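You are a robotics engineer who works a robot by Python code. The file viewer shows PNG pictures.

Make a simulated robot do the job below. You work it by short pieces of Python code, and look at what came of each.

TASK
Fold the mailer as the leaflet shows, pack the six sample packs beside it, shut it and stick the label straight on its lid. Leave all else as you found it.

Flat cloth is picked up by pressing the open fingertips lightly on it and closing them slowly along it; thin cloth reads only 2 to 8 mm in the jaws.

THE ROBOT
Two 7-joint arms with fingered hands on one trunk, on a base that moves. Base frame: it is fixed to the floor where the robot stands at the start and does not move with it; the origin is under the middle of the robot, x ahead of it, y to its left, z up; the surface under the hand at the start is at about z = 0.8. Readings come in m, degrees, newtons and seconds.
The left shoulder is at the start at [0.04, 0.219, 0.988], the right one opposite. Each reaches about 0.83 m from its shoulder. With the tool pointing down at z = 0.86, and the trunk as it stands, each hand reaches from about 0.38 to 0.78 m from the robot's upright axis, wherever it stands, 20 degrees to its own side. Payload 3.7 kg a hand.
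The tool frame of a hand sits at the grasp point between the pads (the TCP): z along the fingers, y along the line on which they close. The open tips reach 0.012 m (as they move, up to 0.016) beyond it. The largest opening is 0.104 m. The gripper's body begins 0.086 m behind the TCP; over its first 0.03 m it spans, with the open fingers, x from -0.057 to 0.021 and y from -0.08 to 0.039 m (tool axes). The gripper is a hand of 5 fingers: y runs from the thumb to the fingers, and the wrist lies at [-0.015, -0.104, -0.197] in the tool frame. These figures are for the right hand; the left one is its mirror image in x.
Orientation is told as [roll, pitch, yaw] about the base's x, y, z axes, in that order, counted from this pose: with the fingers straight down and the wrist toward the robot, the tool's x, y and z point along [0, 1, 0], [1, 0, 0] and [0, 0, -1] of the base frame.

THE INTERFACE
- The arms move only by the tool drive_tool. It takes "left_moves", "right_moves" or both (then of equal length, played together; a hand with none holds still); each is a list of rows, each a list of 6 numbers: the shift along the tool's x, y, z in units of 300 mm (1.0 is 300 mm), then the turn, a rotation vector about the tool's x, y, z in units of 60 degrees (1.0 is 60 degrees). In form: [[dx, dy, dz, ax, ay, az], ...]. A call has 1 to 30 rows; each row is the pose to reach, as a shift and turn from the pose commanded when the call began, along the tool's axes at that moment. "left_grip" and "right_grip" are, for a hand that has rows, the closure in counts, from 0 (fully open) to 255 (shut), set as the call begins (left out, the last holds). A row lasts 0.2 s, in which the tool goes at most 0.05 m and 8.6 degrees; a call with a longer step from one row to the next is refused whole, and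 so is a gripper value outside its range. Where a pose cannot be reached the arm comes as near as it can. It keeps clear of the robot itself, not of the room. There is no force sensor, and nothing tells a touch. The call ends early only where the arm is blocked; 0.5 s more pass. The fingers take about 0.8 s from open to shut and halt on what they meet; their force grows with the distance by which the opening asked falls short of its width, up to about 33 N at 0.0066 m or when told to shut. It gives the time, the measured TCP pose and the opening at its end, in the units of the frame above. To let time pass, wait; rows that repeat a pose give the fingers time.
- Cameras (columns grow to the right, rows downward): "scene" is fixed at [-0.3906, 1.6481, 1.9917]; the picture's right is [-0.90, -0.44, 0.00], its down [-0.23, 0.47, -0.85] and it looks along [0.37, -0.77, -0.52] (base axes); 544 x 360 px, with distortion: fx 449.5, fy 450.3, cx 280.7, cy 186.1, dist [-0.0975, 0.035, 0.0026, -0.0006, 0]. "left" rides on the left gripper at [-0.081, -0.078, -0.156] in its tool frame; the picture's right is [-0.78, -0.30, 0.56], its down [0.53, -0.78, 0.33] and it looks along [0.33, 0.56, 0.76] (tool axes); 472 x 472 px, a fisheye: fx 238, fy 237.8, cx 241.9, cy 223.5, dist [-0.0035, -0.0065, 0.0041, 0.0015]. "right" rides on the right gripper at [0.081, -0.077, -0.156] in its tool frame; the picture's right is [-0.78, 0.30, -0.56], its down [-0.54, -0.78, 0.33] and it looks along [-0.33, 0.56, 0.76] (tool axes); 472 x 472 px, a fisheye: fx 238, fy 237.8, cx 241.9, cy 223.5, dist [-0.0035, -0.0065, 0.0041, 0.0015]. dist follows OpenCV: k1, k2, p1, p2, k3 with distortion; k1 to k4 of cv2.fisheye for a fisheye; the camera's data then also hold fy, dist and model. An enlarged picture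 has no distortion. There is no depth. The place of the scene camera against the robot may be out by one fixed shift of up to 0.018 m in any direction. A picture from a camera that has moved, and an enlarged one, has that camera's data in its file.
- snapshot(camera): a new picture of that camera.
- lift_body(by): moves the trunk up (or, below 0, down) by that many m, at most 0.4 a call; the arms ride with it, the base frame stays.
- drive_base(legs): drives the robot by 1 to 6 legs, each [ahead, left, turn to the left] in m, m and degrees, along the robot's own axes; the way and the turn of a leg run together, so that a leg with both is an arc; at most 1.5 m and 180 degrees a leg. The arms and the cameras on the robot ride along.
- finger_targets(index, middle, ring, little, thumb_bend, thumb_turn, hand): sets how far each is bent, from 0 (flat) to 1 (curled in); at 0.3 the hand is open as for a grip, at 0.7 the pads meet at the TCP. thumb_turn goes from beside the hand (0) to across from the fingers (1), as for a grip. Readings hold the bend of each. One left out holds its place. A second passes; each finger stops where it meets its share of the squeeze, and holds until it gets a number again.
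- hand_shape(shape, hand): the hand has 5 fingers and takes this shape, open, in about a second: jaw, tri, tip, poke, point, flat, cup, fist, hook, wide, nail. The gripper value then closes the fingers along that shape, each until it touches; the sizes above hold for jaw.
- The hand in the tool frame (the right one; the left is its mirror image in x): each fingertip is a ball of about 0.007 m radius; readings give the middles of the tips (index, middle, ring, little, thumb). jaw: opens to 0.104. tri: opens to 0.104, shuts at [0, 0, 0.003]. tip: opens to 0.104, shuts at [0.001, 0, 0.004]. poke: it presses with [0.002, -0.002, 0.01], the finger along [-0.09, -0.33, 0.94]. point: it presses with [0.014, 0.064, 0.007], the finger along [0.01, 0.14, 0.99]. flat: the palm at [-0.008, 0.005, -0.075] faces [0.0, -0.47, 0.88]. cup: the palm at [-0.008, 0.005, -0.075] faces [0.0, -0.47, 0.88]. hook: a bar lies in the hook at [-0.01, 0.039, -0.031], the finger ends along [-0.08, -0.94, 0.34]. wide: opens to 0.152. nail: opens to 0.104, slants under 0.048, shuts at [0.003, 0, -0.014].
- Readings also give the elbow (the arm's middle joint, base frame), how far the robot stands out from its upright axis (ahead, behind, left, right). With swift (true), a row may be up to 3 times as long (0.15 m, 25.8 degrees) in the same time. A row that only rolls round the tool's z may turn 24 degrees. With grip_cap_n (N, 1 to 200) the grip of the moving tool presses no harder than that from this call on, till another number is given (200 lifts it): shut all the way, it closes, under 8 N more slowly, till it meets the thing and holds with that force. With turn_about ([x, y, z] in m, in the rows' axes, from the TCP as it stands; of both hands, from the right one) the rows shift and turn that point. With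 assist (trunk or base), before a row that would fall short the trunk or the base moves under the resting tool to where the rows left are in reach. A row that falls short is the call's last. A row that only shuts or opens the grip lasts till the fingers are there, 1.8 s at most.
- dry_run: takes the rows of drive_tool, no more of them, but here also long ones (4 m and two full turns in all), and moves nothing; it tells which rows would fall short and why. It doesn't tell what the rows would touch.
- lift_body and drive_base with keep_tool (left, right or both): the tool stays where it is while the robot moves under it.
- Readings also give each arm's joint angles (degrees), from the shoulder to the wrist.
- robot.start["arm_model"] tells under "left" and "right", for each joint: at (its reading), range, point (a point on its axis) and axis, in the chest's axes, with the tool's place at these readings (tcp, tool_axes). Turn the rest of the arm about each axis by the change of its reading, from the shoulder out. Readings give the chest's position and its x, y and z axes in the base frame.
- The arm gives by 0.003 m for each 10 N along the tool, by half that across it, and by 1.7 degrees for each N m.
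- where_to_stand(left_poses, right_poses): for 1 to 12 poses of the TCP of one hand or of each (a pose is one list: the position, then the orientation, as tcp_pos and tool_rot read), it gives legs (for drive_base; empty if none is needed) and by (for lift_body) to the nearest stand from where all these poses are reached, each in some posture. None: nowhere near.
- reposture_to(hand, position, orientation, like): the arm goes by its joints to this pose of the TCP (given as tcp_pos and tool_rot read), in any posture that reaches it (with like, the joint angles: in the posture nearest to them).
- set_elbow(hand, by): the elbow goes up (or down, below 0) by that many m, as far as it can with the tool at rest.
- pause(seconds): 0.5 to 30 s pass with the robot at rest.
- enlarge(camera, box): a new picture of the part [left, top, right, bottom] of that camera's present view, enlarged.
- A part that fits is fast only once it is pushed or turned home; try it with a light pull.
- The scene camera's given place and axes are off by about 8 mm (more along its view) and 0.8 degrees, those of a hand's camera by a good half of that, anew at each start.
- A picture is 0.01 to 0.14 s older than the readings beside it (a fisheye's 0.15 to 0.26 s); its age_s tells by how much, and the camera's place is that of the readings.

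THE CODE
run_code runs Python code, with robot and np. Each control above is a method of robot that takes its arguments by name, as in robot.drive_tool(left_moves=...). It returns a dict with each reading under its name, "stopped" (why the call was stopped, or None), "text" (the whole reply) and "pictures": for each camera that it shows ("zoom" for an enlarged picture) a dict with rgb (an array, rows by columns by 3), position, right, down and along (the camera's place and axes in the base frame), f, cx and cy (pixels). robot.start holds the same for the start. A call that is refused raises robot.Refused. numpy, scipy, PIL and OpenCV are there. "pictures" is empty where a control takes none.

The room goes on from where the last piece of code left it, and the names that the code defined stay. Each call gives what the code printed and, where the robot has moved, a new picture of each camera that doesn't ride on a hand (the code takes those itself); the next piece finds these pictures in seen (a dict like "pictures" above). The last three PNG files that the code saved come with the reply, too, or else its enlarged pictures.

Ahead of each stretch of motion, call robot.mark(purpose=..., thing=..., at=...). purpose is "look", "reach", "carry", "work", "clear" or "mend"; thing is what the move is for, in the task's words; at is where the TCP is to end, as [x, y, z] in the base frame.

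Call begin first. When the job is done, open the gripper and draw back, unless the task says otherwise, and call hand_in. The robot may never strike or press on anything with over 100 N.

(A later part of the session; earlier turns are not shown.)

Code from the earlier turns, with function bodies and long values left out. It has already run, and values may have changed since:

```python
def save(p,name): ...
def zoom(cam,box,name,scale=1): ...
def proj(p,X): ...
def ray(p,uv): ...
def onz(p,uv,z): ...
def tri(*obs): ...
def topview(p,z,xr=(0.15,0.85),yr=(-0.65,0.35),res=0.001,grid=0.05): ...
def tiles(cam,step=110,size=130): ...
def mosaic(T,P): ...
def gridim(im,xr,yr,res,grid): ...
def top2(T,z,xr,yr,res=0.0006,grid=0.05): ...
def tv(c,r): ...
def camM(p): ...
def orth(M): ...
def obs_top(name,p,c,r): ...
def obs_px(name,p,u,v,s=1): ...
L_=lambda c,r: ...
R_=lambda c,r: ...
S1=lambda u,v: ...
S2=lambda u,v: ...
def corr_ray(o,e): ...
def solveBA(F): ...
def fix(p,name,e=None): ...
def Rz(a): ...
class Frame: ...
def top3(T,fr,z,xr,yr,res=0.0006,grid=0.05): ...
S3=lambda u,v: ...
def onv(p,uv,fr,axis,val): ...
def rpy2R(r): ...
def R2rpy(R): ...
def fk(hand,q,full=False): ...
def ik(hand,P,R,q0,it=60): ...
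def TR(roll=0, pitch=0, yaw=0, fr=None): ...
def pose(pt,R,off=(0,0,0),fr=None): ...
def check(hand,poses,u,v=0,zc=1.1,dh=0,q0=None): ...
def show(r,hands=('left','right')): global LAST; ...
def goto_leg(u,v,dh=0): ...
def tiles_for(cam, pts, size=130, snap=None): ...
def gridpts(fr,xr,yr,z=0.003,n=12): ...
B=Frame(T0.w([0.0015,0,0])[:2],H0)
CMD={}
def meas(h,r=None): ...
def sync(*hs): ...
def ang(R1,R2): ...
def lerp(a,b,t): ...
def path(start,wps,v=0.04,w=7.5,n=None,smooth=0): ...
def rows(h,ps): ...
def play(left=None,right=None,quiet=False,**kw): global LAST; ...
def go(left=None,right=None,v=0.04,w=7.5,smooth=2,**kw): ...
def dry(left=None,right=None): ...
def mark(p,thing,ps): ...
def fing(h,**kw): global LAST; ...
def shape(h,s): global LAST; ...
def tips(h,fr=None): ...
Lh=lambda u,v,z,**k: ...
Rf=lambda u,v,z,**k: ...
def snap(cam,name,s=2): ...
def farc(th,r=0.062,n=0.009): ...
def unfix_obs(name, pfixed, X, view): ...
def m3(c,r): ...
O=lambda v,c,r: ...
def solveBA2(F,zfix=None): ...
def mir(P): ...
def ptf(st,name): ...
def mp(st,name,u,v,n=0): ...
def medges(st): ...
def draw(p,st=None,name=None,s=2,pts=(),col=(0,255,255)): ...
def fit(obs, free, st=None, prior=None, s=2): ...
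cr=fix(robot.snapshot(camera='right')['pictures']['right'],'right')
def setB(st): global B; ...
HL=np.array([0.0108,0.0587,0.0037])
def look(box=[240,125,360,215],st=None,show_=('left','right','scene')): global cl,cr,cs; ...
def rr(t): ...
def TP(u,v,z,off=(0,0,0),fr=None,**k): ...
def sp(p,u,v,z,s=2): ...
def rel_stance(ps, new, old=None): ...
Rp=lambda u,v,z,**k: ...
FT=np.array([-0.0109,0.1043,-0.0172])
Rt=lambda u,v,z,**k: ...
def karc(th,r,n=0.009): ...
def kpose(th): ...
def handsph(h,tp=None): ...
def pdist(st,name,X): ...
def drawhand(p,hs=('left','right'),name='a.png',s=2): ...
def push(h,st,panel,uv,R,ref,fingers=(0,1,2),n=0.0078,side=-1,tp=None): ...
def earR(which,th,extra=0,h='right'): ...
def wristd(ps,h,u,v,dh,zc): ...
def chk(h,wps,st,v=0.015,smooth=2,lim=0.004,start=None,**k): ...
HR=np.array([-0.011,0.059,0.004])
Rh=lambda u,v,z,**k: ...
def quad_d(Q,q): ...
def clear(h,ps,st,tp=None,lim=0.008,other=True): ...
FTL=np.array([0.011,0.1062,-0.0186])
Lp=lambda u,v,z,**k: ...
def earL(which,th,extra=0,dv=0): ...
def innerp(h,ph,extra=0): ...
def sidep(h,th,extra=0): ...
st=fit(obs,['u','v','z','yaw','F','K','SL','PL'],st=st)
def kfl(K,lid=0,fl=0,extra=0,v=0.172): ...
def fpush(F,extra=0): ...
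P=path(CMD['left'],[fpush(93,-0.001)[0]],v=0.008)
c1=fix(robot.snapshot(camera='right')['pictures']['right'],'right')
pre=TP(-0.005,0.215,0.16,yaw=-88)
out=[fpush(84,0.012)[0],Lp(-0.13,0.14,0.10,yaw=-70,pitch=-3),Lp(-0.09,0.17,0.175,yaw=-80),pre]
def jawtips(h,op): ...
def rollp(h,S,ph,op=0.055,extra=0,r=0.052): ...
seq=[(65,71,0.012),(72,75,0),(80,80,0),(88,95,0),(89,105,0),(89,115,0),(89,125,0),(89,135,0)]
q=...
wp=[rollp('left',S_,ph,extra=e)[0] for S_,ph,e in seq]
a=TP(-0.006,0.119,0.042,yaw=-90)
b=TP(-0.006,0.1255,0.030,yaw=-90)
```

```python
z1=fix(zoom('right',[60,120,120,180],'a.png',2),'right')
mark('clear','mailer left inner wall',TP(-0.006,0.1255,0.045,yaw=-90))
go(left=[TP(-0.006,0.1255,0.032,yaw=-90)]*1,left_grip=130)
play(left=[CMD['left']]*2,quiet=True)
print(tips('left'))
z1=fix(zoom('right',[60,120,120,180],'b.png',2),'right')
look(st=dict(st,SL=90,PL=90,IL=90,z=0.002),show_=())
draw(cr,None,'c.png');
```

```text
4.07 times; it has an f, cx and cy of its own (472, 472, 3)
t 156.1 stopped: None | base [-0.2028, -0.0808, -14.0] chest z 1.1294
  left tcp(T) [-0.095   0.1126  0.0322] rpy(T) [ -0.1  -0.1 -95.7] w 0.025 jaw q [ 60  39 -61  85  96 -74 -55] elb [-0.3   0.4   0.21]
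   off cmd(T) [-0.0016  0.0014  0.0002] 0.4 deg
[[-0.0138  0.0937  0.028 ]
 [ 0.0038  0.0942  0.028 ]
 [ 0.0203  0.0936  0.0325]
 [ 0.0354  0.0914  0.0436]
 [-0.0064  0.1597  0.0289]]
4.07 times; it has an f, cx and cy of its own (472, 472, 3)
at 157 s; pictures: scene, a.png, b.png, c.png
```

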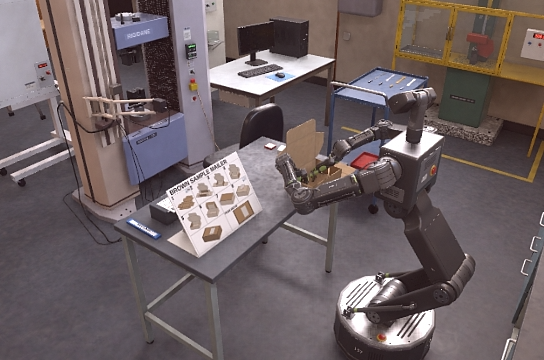

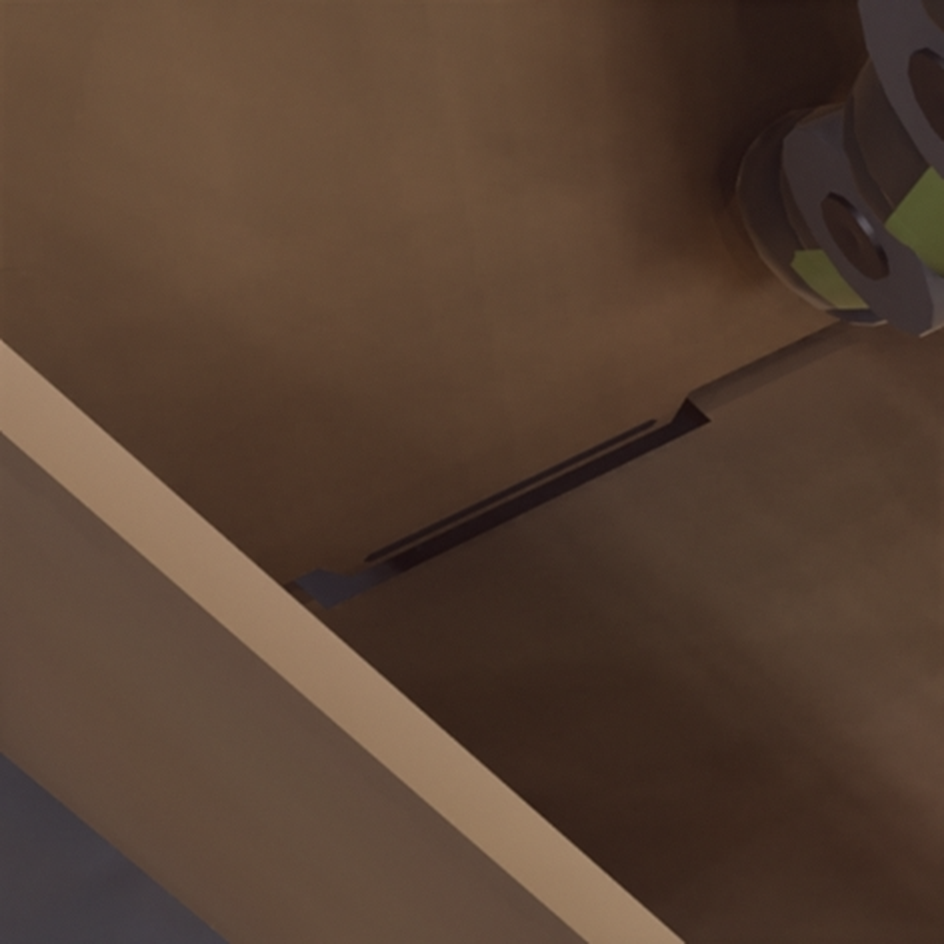

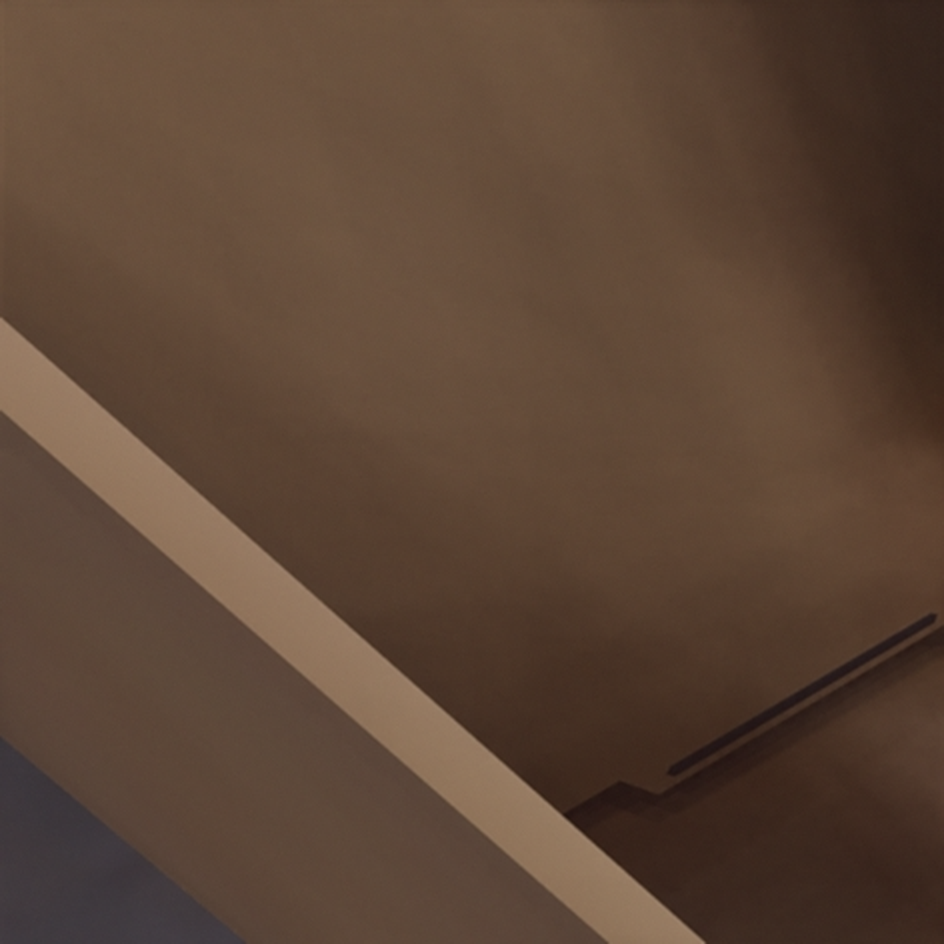

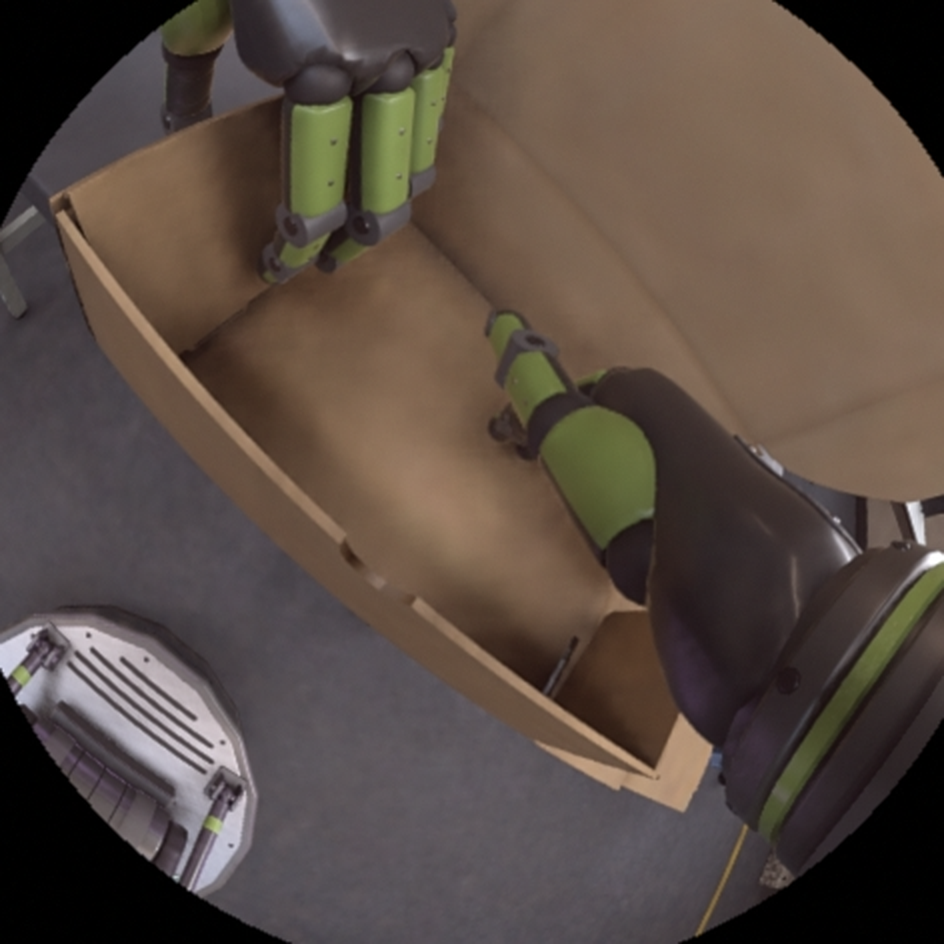

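```python
a=TP(-0.004,0.1255,0.038,yaw=-90); b=TP(-0.004,0.1255,0.024,yaw=-90)
mark('work','mailer left inner wall',b)
play(left=[a]*6,left_grip=255)
print(tips('left'))
z1=fix(zoom('right',[60,120,120,180],'a.png',2),'right')
go(left=[b],v=0.003)
print(tips('left'))
z1=fix(zoom('right',[60,120,120,180],'b.png',2),'right')
z2=fix(zoom('right',[15,80,75,140],'c.png',2),'right')
```

```text
t 158.8 stopped: None | base [-0.2027, -0.0808, -13.9] chest z 1.1291
  left tcp(T) [-0.0938  0.1126  0.0384] rpy(T) [ -0.1   0.  -95.6] w 0.0316 jaw q [ 61  39 -62  84  97 -74 -55] elb [-0.29  0.4   0.21]
   off cmd(T) [-0.0024  0.0016  0.0004] 0.3 deg
[[-0.0128  0.0938  0.0344]
 [ 0.0044  0.0931  0.0347]
 [ 0.02    0.0946  0.038 ]
 [ 0.0348  0.1018  0.0503]
 [-0.0063  0.1397  0.0354]]
4.07 times; it has an f, cx and cy of its own (472, 472, 3)
t 160.4 stopped: None | base [-0.2027, -0.0807, -13.9] chest z 1.1286
  left tcp(T) [-0.0928  0.115   0.0307] rpy(T) [  0.2  -0.6 -95.5] w 0.0192 jaw q [ 60  39 -62  84  97 -73 -56] elb [-0.3   0.4   0.21]
   off cmd(T) [-0.0013  0.004   0.0067] 0.7 deg
[[-0.0121  0.1077  0.0279]
 [ 0.0049  0.1074  0.0286]
 [ 0.0219  0.1066  0.0322]
 [ 0.036   0.1053  0.0434]
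 [-0.0076  0.1257  0.0311]]
4.07 times; it has an f, cx and cy of its own (472, 472, 3)
1.17 times; it has an f, cx and cy of its own (472, 472, 3)
at 160 s; pictures: scene, a.png, b.png, c.png
```

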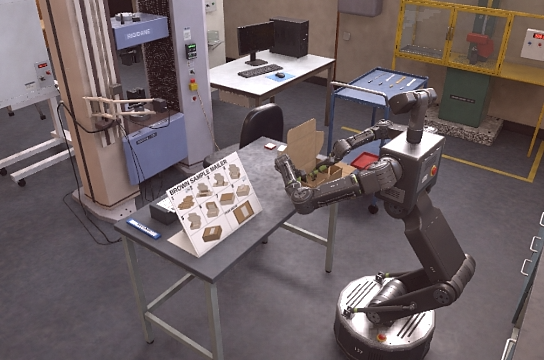

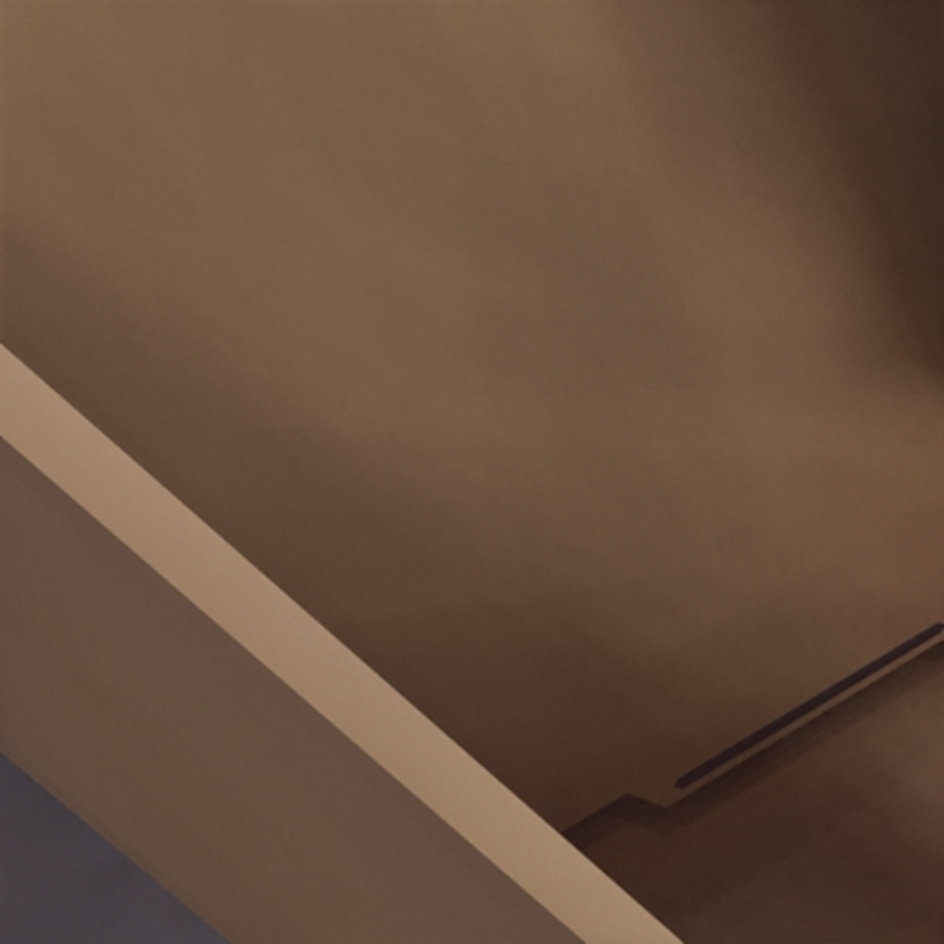

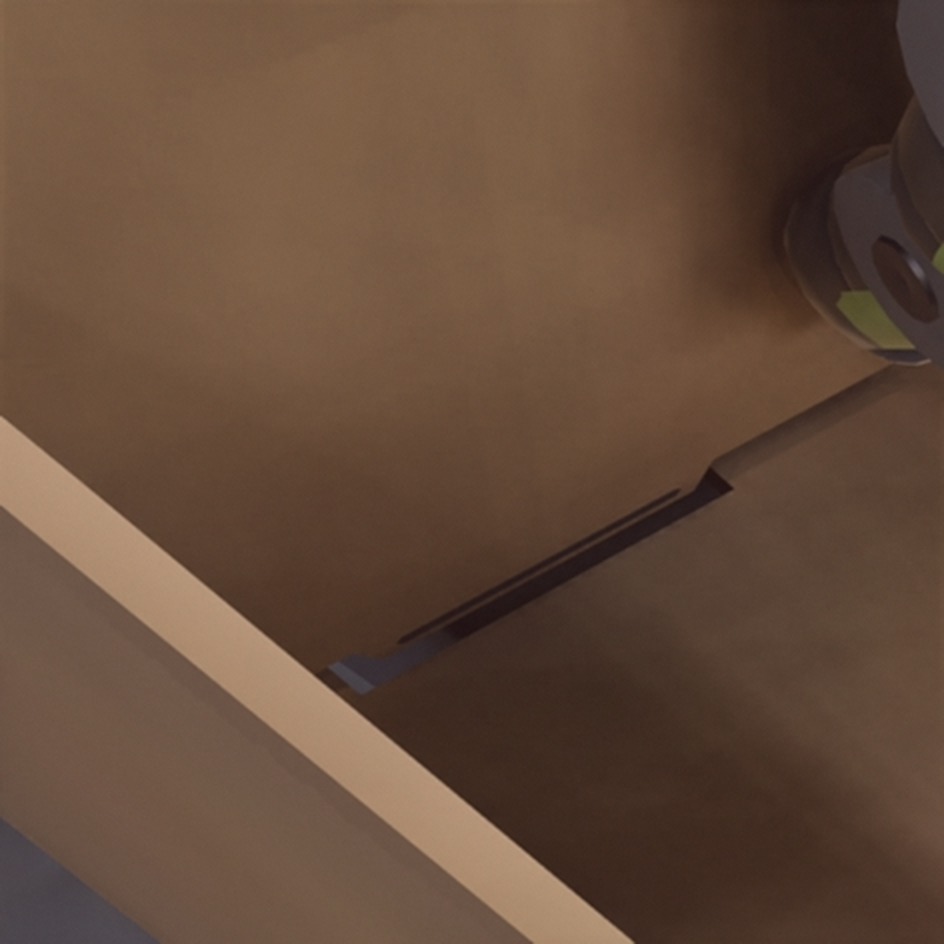

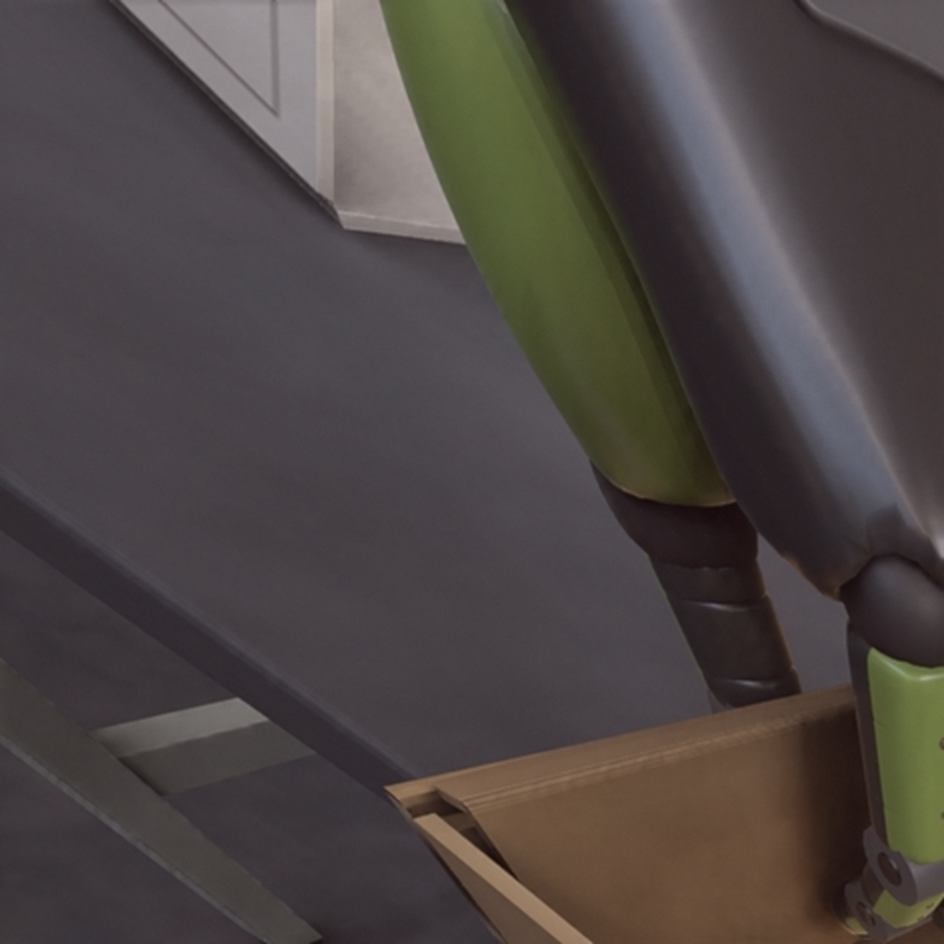

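```python
z1=fix(zoom('right',[28,103,52,127],'a.png',2),'right')
z2=fix(zoom('left',[265,160,305,200],'b.png',2),'left')
z3=fix(zoom('right',[75,140,115,180],'c.png',2),'right')
```

```text
5.66 times; it has an f, cx and cy of its own (472, 472, 3)
7.40 times; it has an f, cx and cy of its own (472, 472, 3)
6.65 times; it has an f, cx and cy of its own (472, 472, 3)
at 160 s; pictures: a.png, b.png, c.png
```

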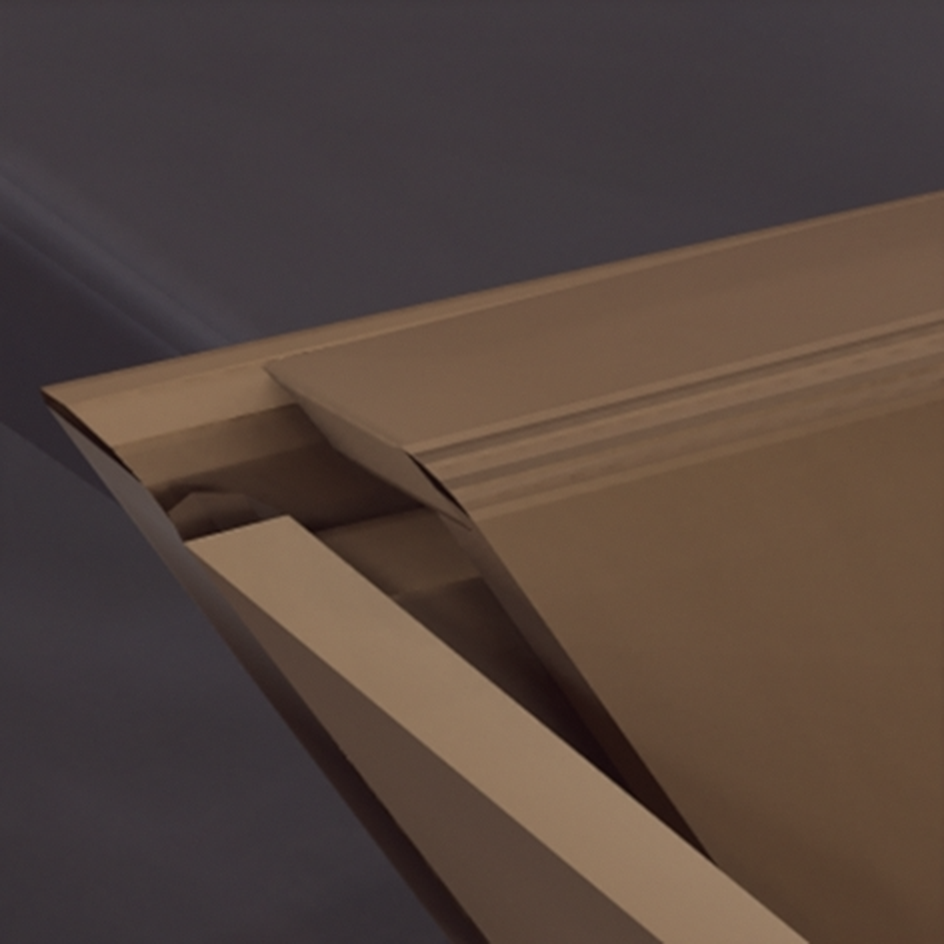

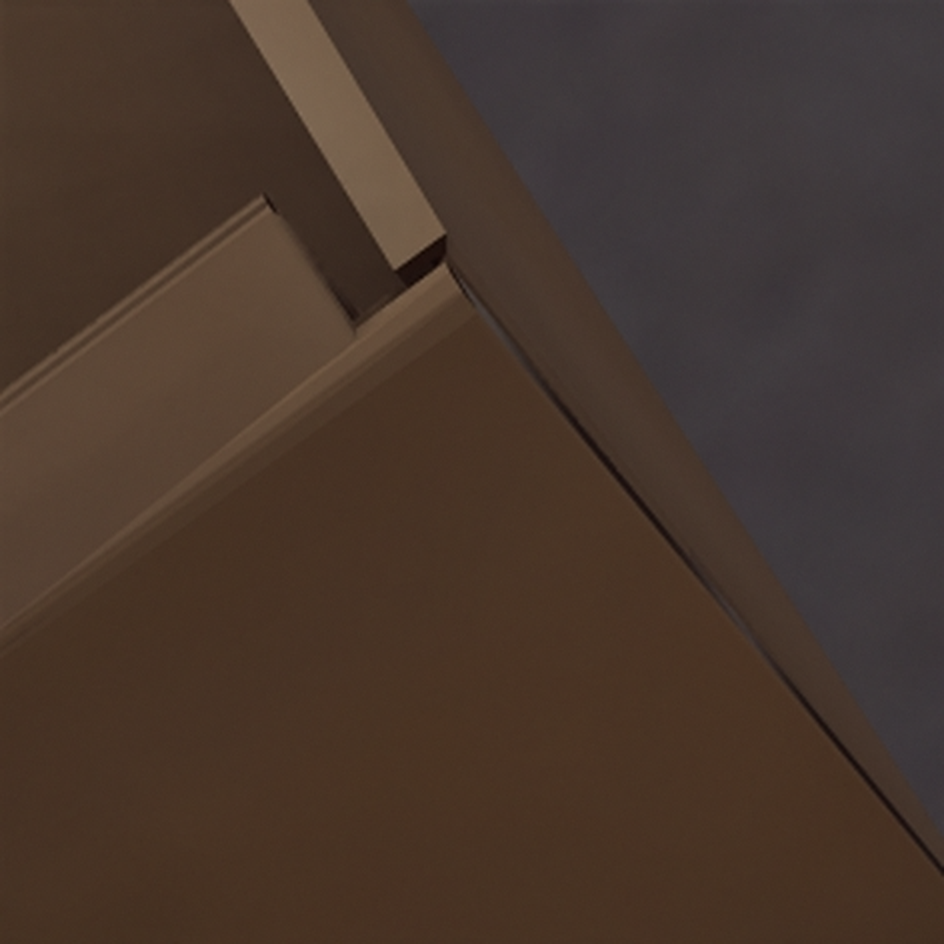

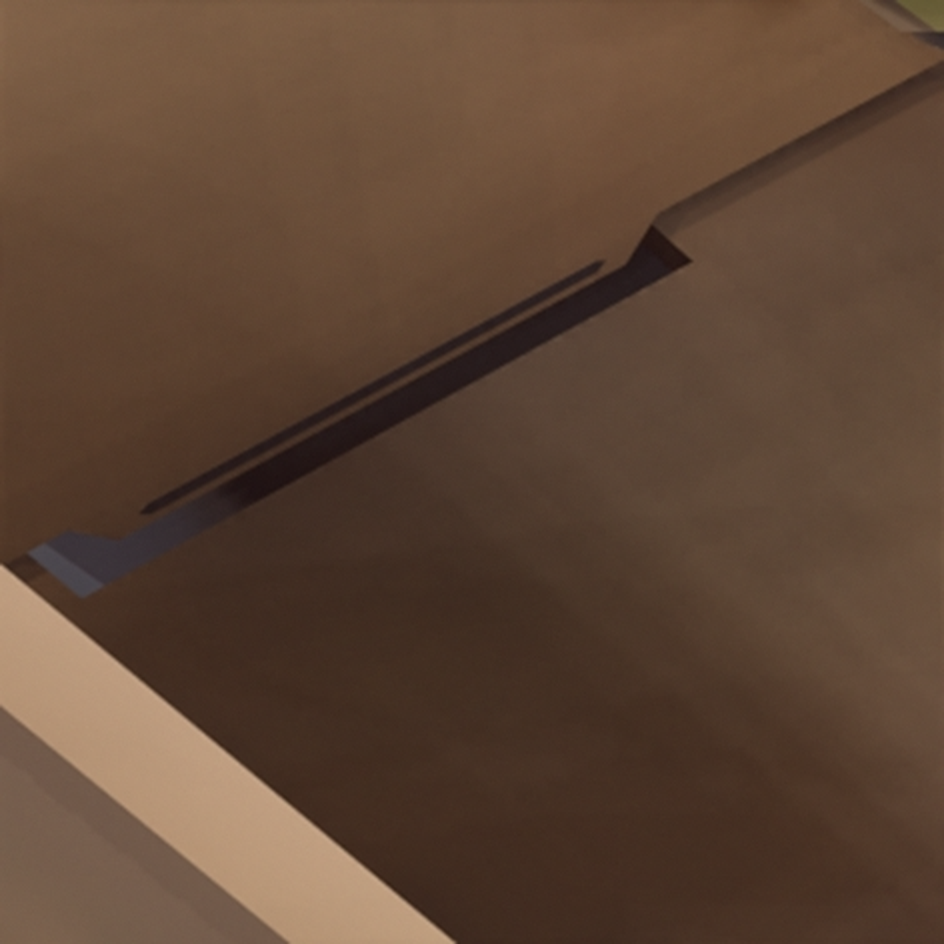

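```python
h2=lambda u,v:((u+.5)/2-.5,(v+.5)/2-.5)
def rayB(p,uv):
    o,d=ray(p,h2(*uv)); return B.l(o),d@B.R
def onu(p,uv,u):
    o,d=rayB(p,uv); return o+d*(u-o[0])/d[0]
def onzB(p,uv,z):
    o,d=rayB(p,uv); return o+d*(z-o[2])/d[2]
A=onzB(z1,(268,365),0.081); print('A',A)
for uv in [(408,452),(470,515),(710,865)]: print(onu(z1,uv,A[0])-A)
A2=onzB(z2,(355,333),0.081); print('A2',A2)
for uv in [(275,215),(265,197)]: print(onu(z2,uv,A2[0])-A2)
s1=onzB(z3,(691,262),0.004); s2=onzB(z3,(85,597),0.004); print(s1,s2,np.linalg.norm(s1-s2))
for uv,nm in [((655,222),'wall edge at tab rear'),((627,264),'tab rear corner'),((120,540),'tab front corner'),((72,531),'wall edge at tab front')]:
    o,d=rayB(z3,uv); print(nm,[np.round((o+d*(0.004+dz-o[2])/d[2]-s1)*1000,1) for dz in (-0.002,0,0.002,0.004)])
```

```text
A [-0.0758  0.1221  0.081 ]
[ 0.     -0.0051  0.0023]
[ 0.     -0.0064  0.0015]
[ 0.     -0.0077 -0.011 ]
A2 [-0.0778  0.12    0.081 ]
[ 0.     -0.005   0.0026]
[ 0.     -0.0063  0.0025]
[-0.0239  0.1139  0.004 ] [-0.0574  0.1139  0.004 ] 0.03349713451499379
wall edge at tab rear [array([ 1.2,  3.5, -2. ]), array([0.3, 2.5, 0. ]), array([-0.6,  1.6,  2. ]), array([-1.5,  0.6,  4. ])]
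tab rear corner [array([-1.7,  2.3, -2. ]), array([-2.5,  1.4,  0. ]), array([-3.4,  0.5,  2. ]), array([-4.3, -0.5,  4. ])]
tab front corner [array([-29.8,   2.3,  -2. ]), array([-30.4,   1.4,   0. ]), array([-31. ,   0.5,   2. ]), array([-31.5,  -0.5,   4. ])]
wall edge at tab front [array([-31. ,   3.7,  -2. ]), array([-31.5,   2.7,   0. ]), array([-32.1,   1.8,   2. ]), array([-32.6,   0.8,   4. ])]
at 160 s; pictures: none, as the robot has not moved
```

```python
P,R=CMD['left']; piv=B.w([-0.004,0.1167,0.027]); off=R.T@(piv-P)
R2=TR(fr=B,yaw=-90,pitch=-20); b=(piv-R2@off+[0,0,0.002],R2)
print(clear('left',b,dict(st,v=st['v']-0.008,SL=90,PL=65,IL=115)))
mark('work','mailer left inner wall',b)
ps=[(piv-lerp((P,R),b,t)[1]@off+[0,0,0.002*t],lerp((P,R),b,t)[1]) for t in np.linspace(0,1,7)[1:]]
play(left=ps)
print(tips('left'))
z1=fix(zoom('right',[22,97,58,133],'a.png',2),'right')
z3=fix(zoom('right',[75,140,115,180],'b.png',2),'right')
```

```text
['eFL~th -8', 'eKL~th 4', 'SL~th -13', 'PL~th -11', 'IL~th -8']
t 162.1 stopped: None | base [-0.2028, -0.0808, -13.9] chest z 1.1296
  left tcp(T) [-0.0936  0.1109  0.035 ] rpy(T) [  0.2  19.2 -95.4] w 0.0167 jaw q [ 69  32 -71  85  83 -82 -42] elb [-0.26  0.37  0.23]
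   off cmd(T) [-0.0022 -0.0006  0.0058] 0.8 deg
[[-0.0133  0.107   0.0264]
 [ 0.0039  0.1055  0.0271]
 [ 0.0207  0.1057  0.0302]
 [ 0.0355  0.0999  0.0396]
 [-0.0076  0.1243  0.0336]]
3.73 times; it has an f, cx and cy of its own (472, 472, 3)
6.65 times; it has an f, cx and cy of its own (472, 472, 3)
at 162 s; pictures: scene, a.png, b.png
```

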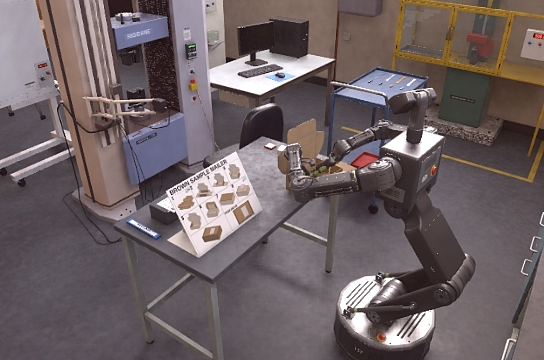

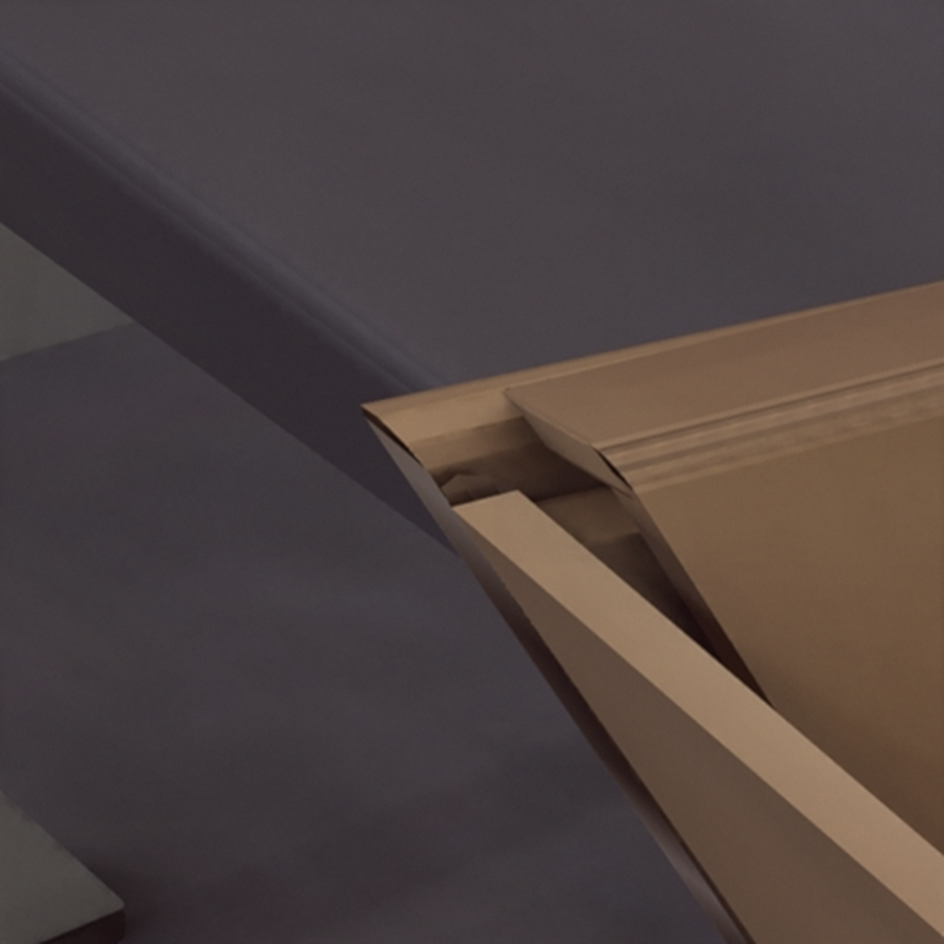

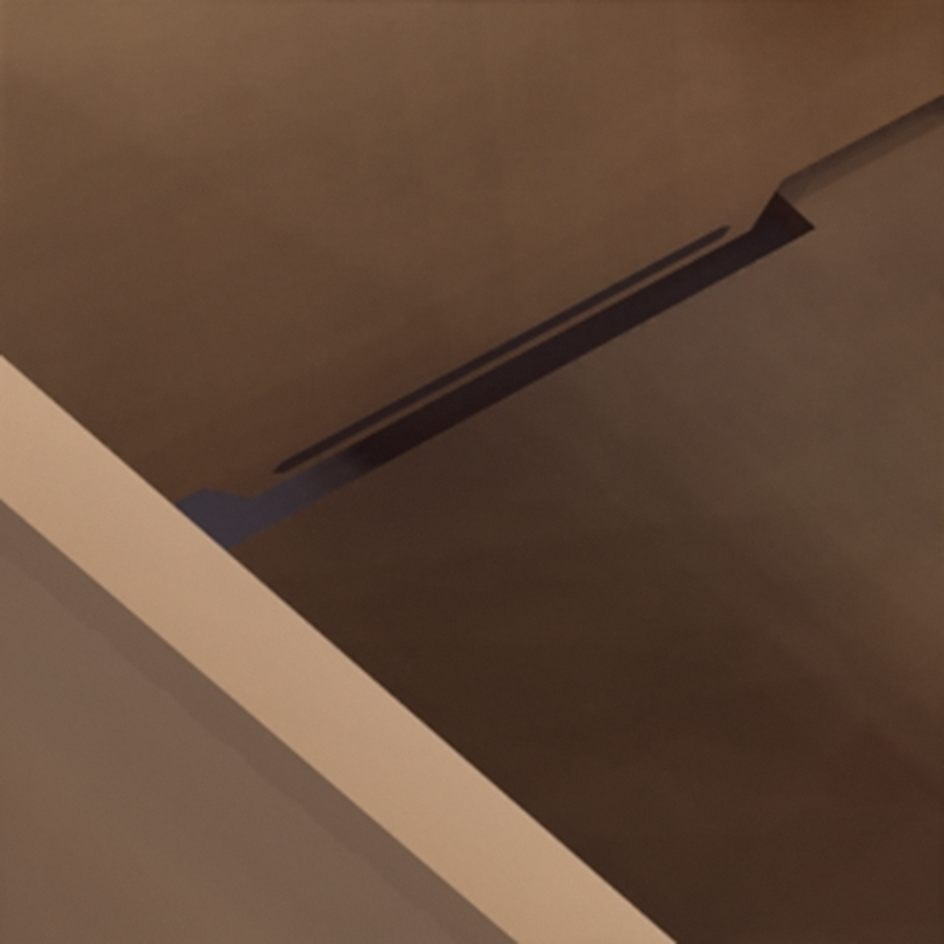

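```python
print(st)
look()
print(tips('left',B)); print(tips('right',B))
```

```text
{'u': np.float64(-0.09904862138497654), 'v': np.float64(-0.014276863040453907), 'z': 0, 'yaw': np.float64(-5.298630625262213), 'pitch': 0, 'roll': 0, 'F': 91, 'K': 88, 'lid': 3, 'tuck': 0.0, 'eFL': np.float64(90.21788228370222), 'eKL': np.float64(88.16055729785516), 'flL': 4, 'SL': np.float64(65.54398197903092), 'PL': 35, 'IL': 36, 'eFR': np.float64(86.89214592747342), 'eKR': 85, 'flR': 0.0, 'SR': 0, 'PR': 0.0, 'IR': 0.0}
[[-0.0133  0.107   0.0264]
 [ 0.0039  0.1055  0.0271]
 [ 0.0207  0.1057  0.0302]
 [ 0.0355  0.0999  0.0396]
 [-0.0076  0.1243  0.0336]]
[[ 0.0215 -0.0228  0.0082]
 [ 0.0274 -0.0411  0.0101]
 [ 0.0297 -0.0549  0.0106]
 [ 0.0308 -0.074   0.0286]
 [ 0.0175  0.0124  0.0578]]
at 162 s; pictures: a.png, b.png, c.png
```

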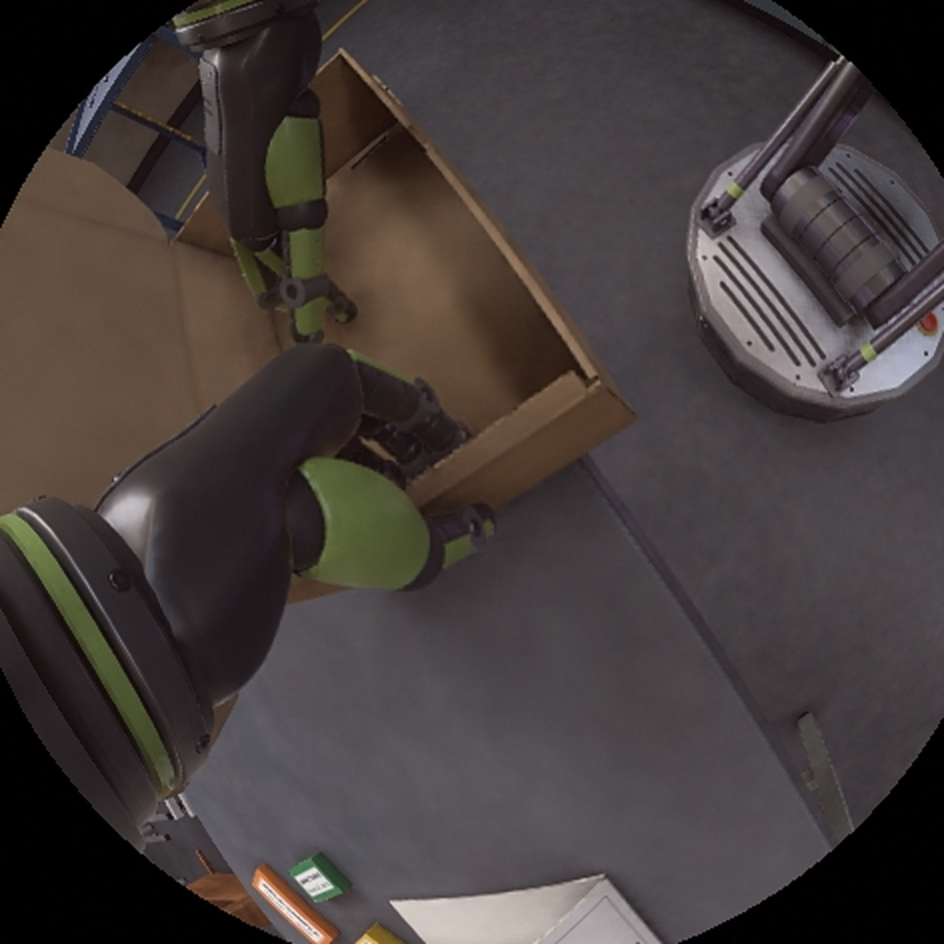

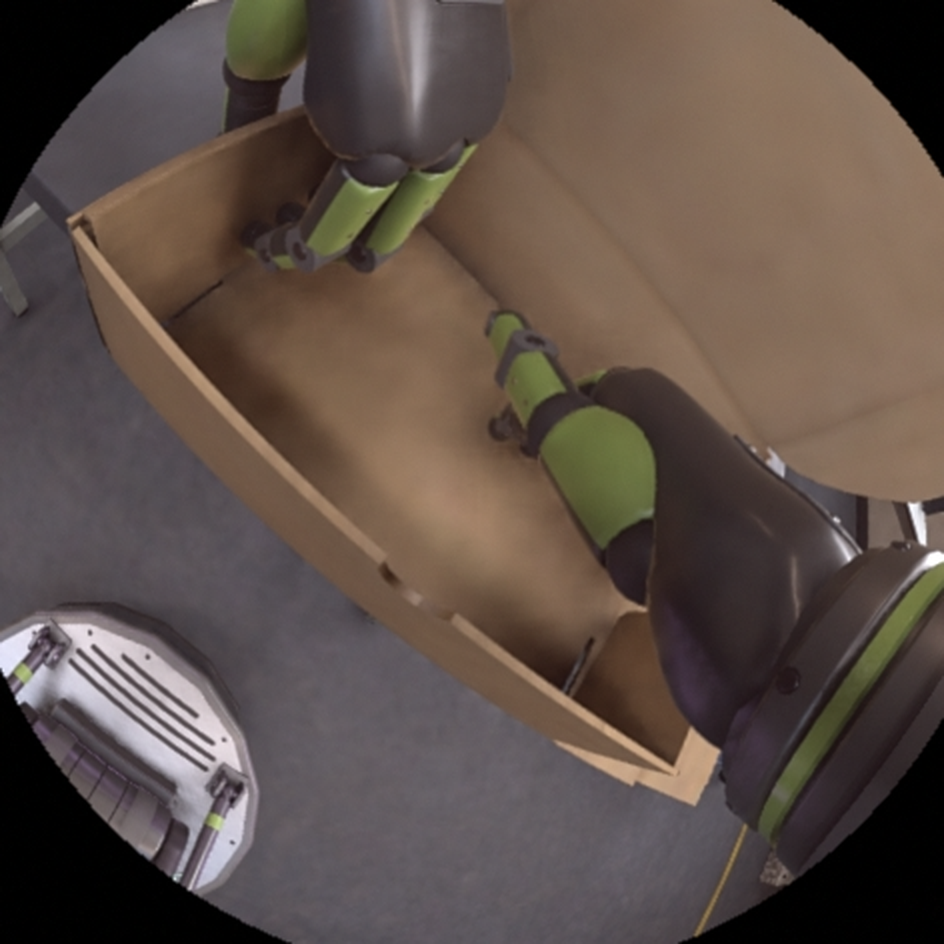

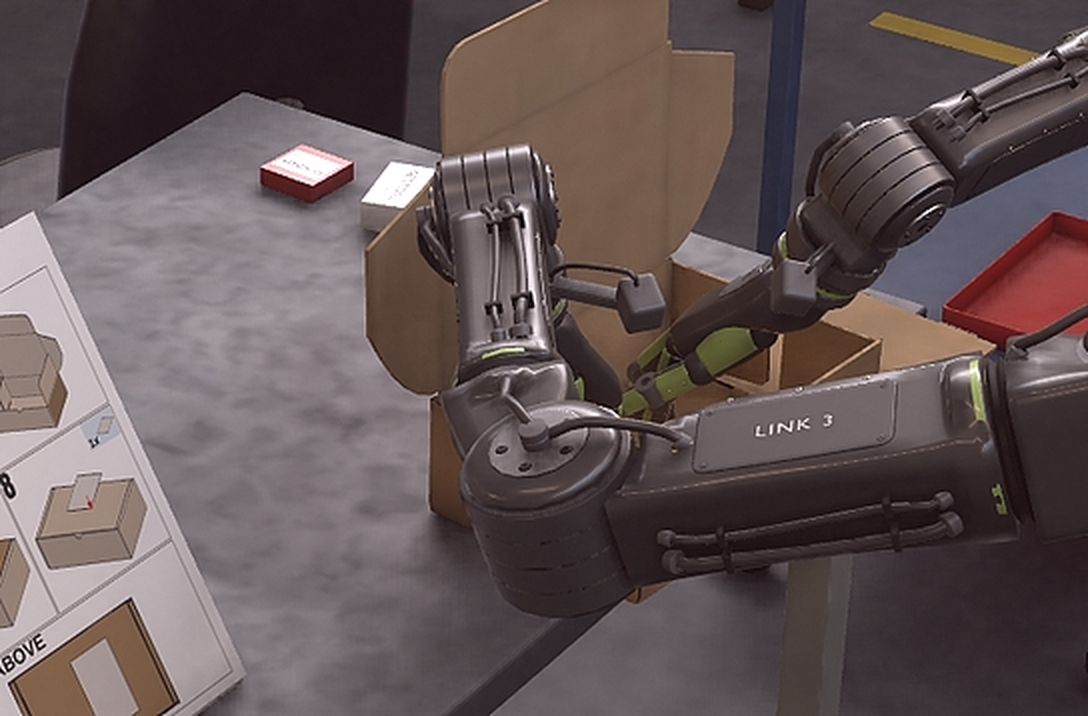

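```python
z1=zoom('right',[15,80,95,160],'a.png')
z2=zoom('right',[70,115,150,195],'b.png')
z3=zoom('left',[255,160,335,240],'c.png')
print(z1['rgb'].shape)
print(CMD)
print(meas('left'),meas('right'))
```

```text
1.09 times; it has an f, cx and cy of its own (472, 472, 3)
3.49 times; it has an f, cx and cy of its own (472, 472, 3)
5.38 times; it has an f, cx and cy of its own (472, 472, 3)
(472, 472, 3)
{'left': (array([ 0.3111, -0.0711,  0.8312]), array([[ 0.9677, -0.237 ,  0.0863],
       [-0.2523, -0.9093,  0.331 ],
       [ 0.    , -0.342 , -0.9397]])), 'right': (array([ 0.2361, -0.2234,  0.8122]), array([[ 0.0591,  0.9885, -0.1389],
       [ 0.9983, -0.0585,  0.0082],
       [-0.    , -0.1392, -0.9903]]))}
(array([ 0.3088, -0.0713,  0.837 ]), array([[ 0.967 , -0.2396,  0.0868],
       [-0.2549, -0.9135,  0.3172],
       [ 0.0033, -0.3289, -0.9444]])) (array([ 0.2398, -0.2237,  0.8191]), array([[ 0.0554,  0.9922, -0.1115],
       [ 0.9985, -0.0555,  0.0027],
       [-0.0035, -0.1115, -0.9938]]))
at 162 s; pictures: a.png, b.png, c.png
```

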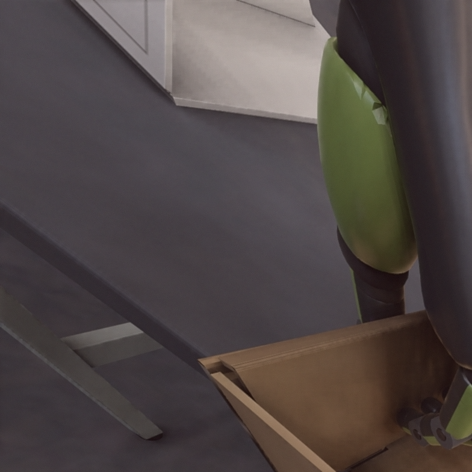

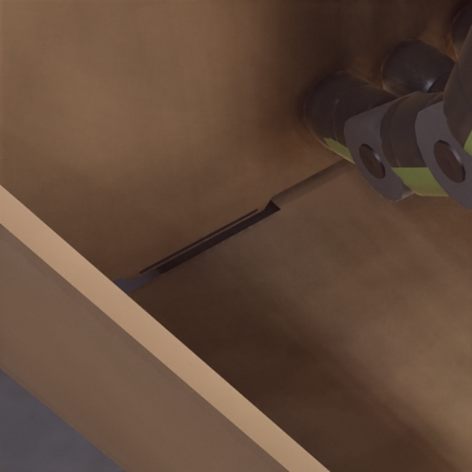

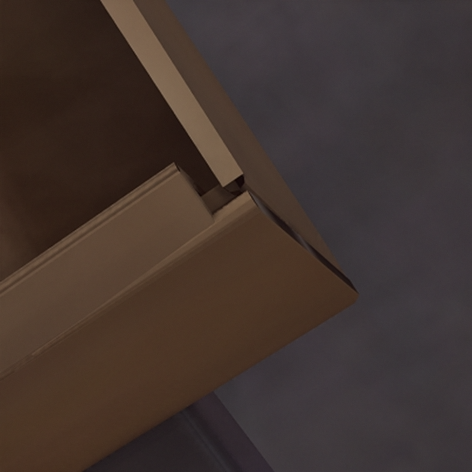

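```python
st.update(SL=90,PL=65,IL=115)
s2=dict(st); s2['z']=0.002
# shift box by -10 mm along its own v
yw=np.radians(st['yaw']); s2['u']=st['u']+0.0105*np.sin(yw); s2['v']=st['v']-0.0105*np.cos(yw)
look(st=s2)
print(HL,HR,FT,FTL)
print(jawtips('left',0.0),jawtips('left',0.055))
r=robot.snapshot(camera='left'); print(r['text'][:2500])
```

```text
[0.0108 0.0587 0.0037] [-0.011  0.059  0.004] [-0.0109  0.1043 -0.0172] [ 0.011   0.1062 -0.0186]
[[-0.006   0.0075  0.0035]
 [ 0.011   0.0075  0.004 ]
 [ 0.0275  0.0085  0.    ]
 [ 0.043   0.0075 -0.015 ]
 [ 0.     -0.0075  0.002 ]] [[-0.006   0.035   0.0035]
 [ 0.011   0.035   0.004 ]
 [ 0.0275  0.036   0.    ]
 [ 0.043   0.035  -0.015 ]
 [ 0.     -0.035   0.002 ]]
taken
at 162 s; pictures: a.png, b.png, c.png
```

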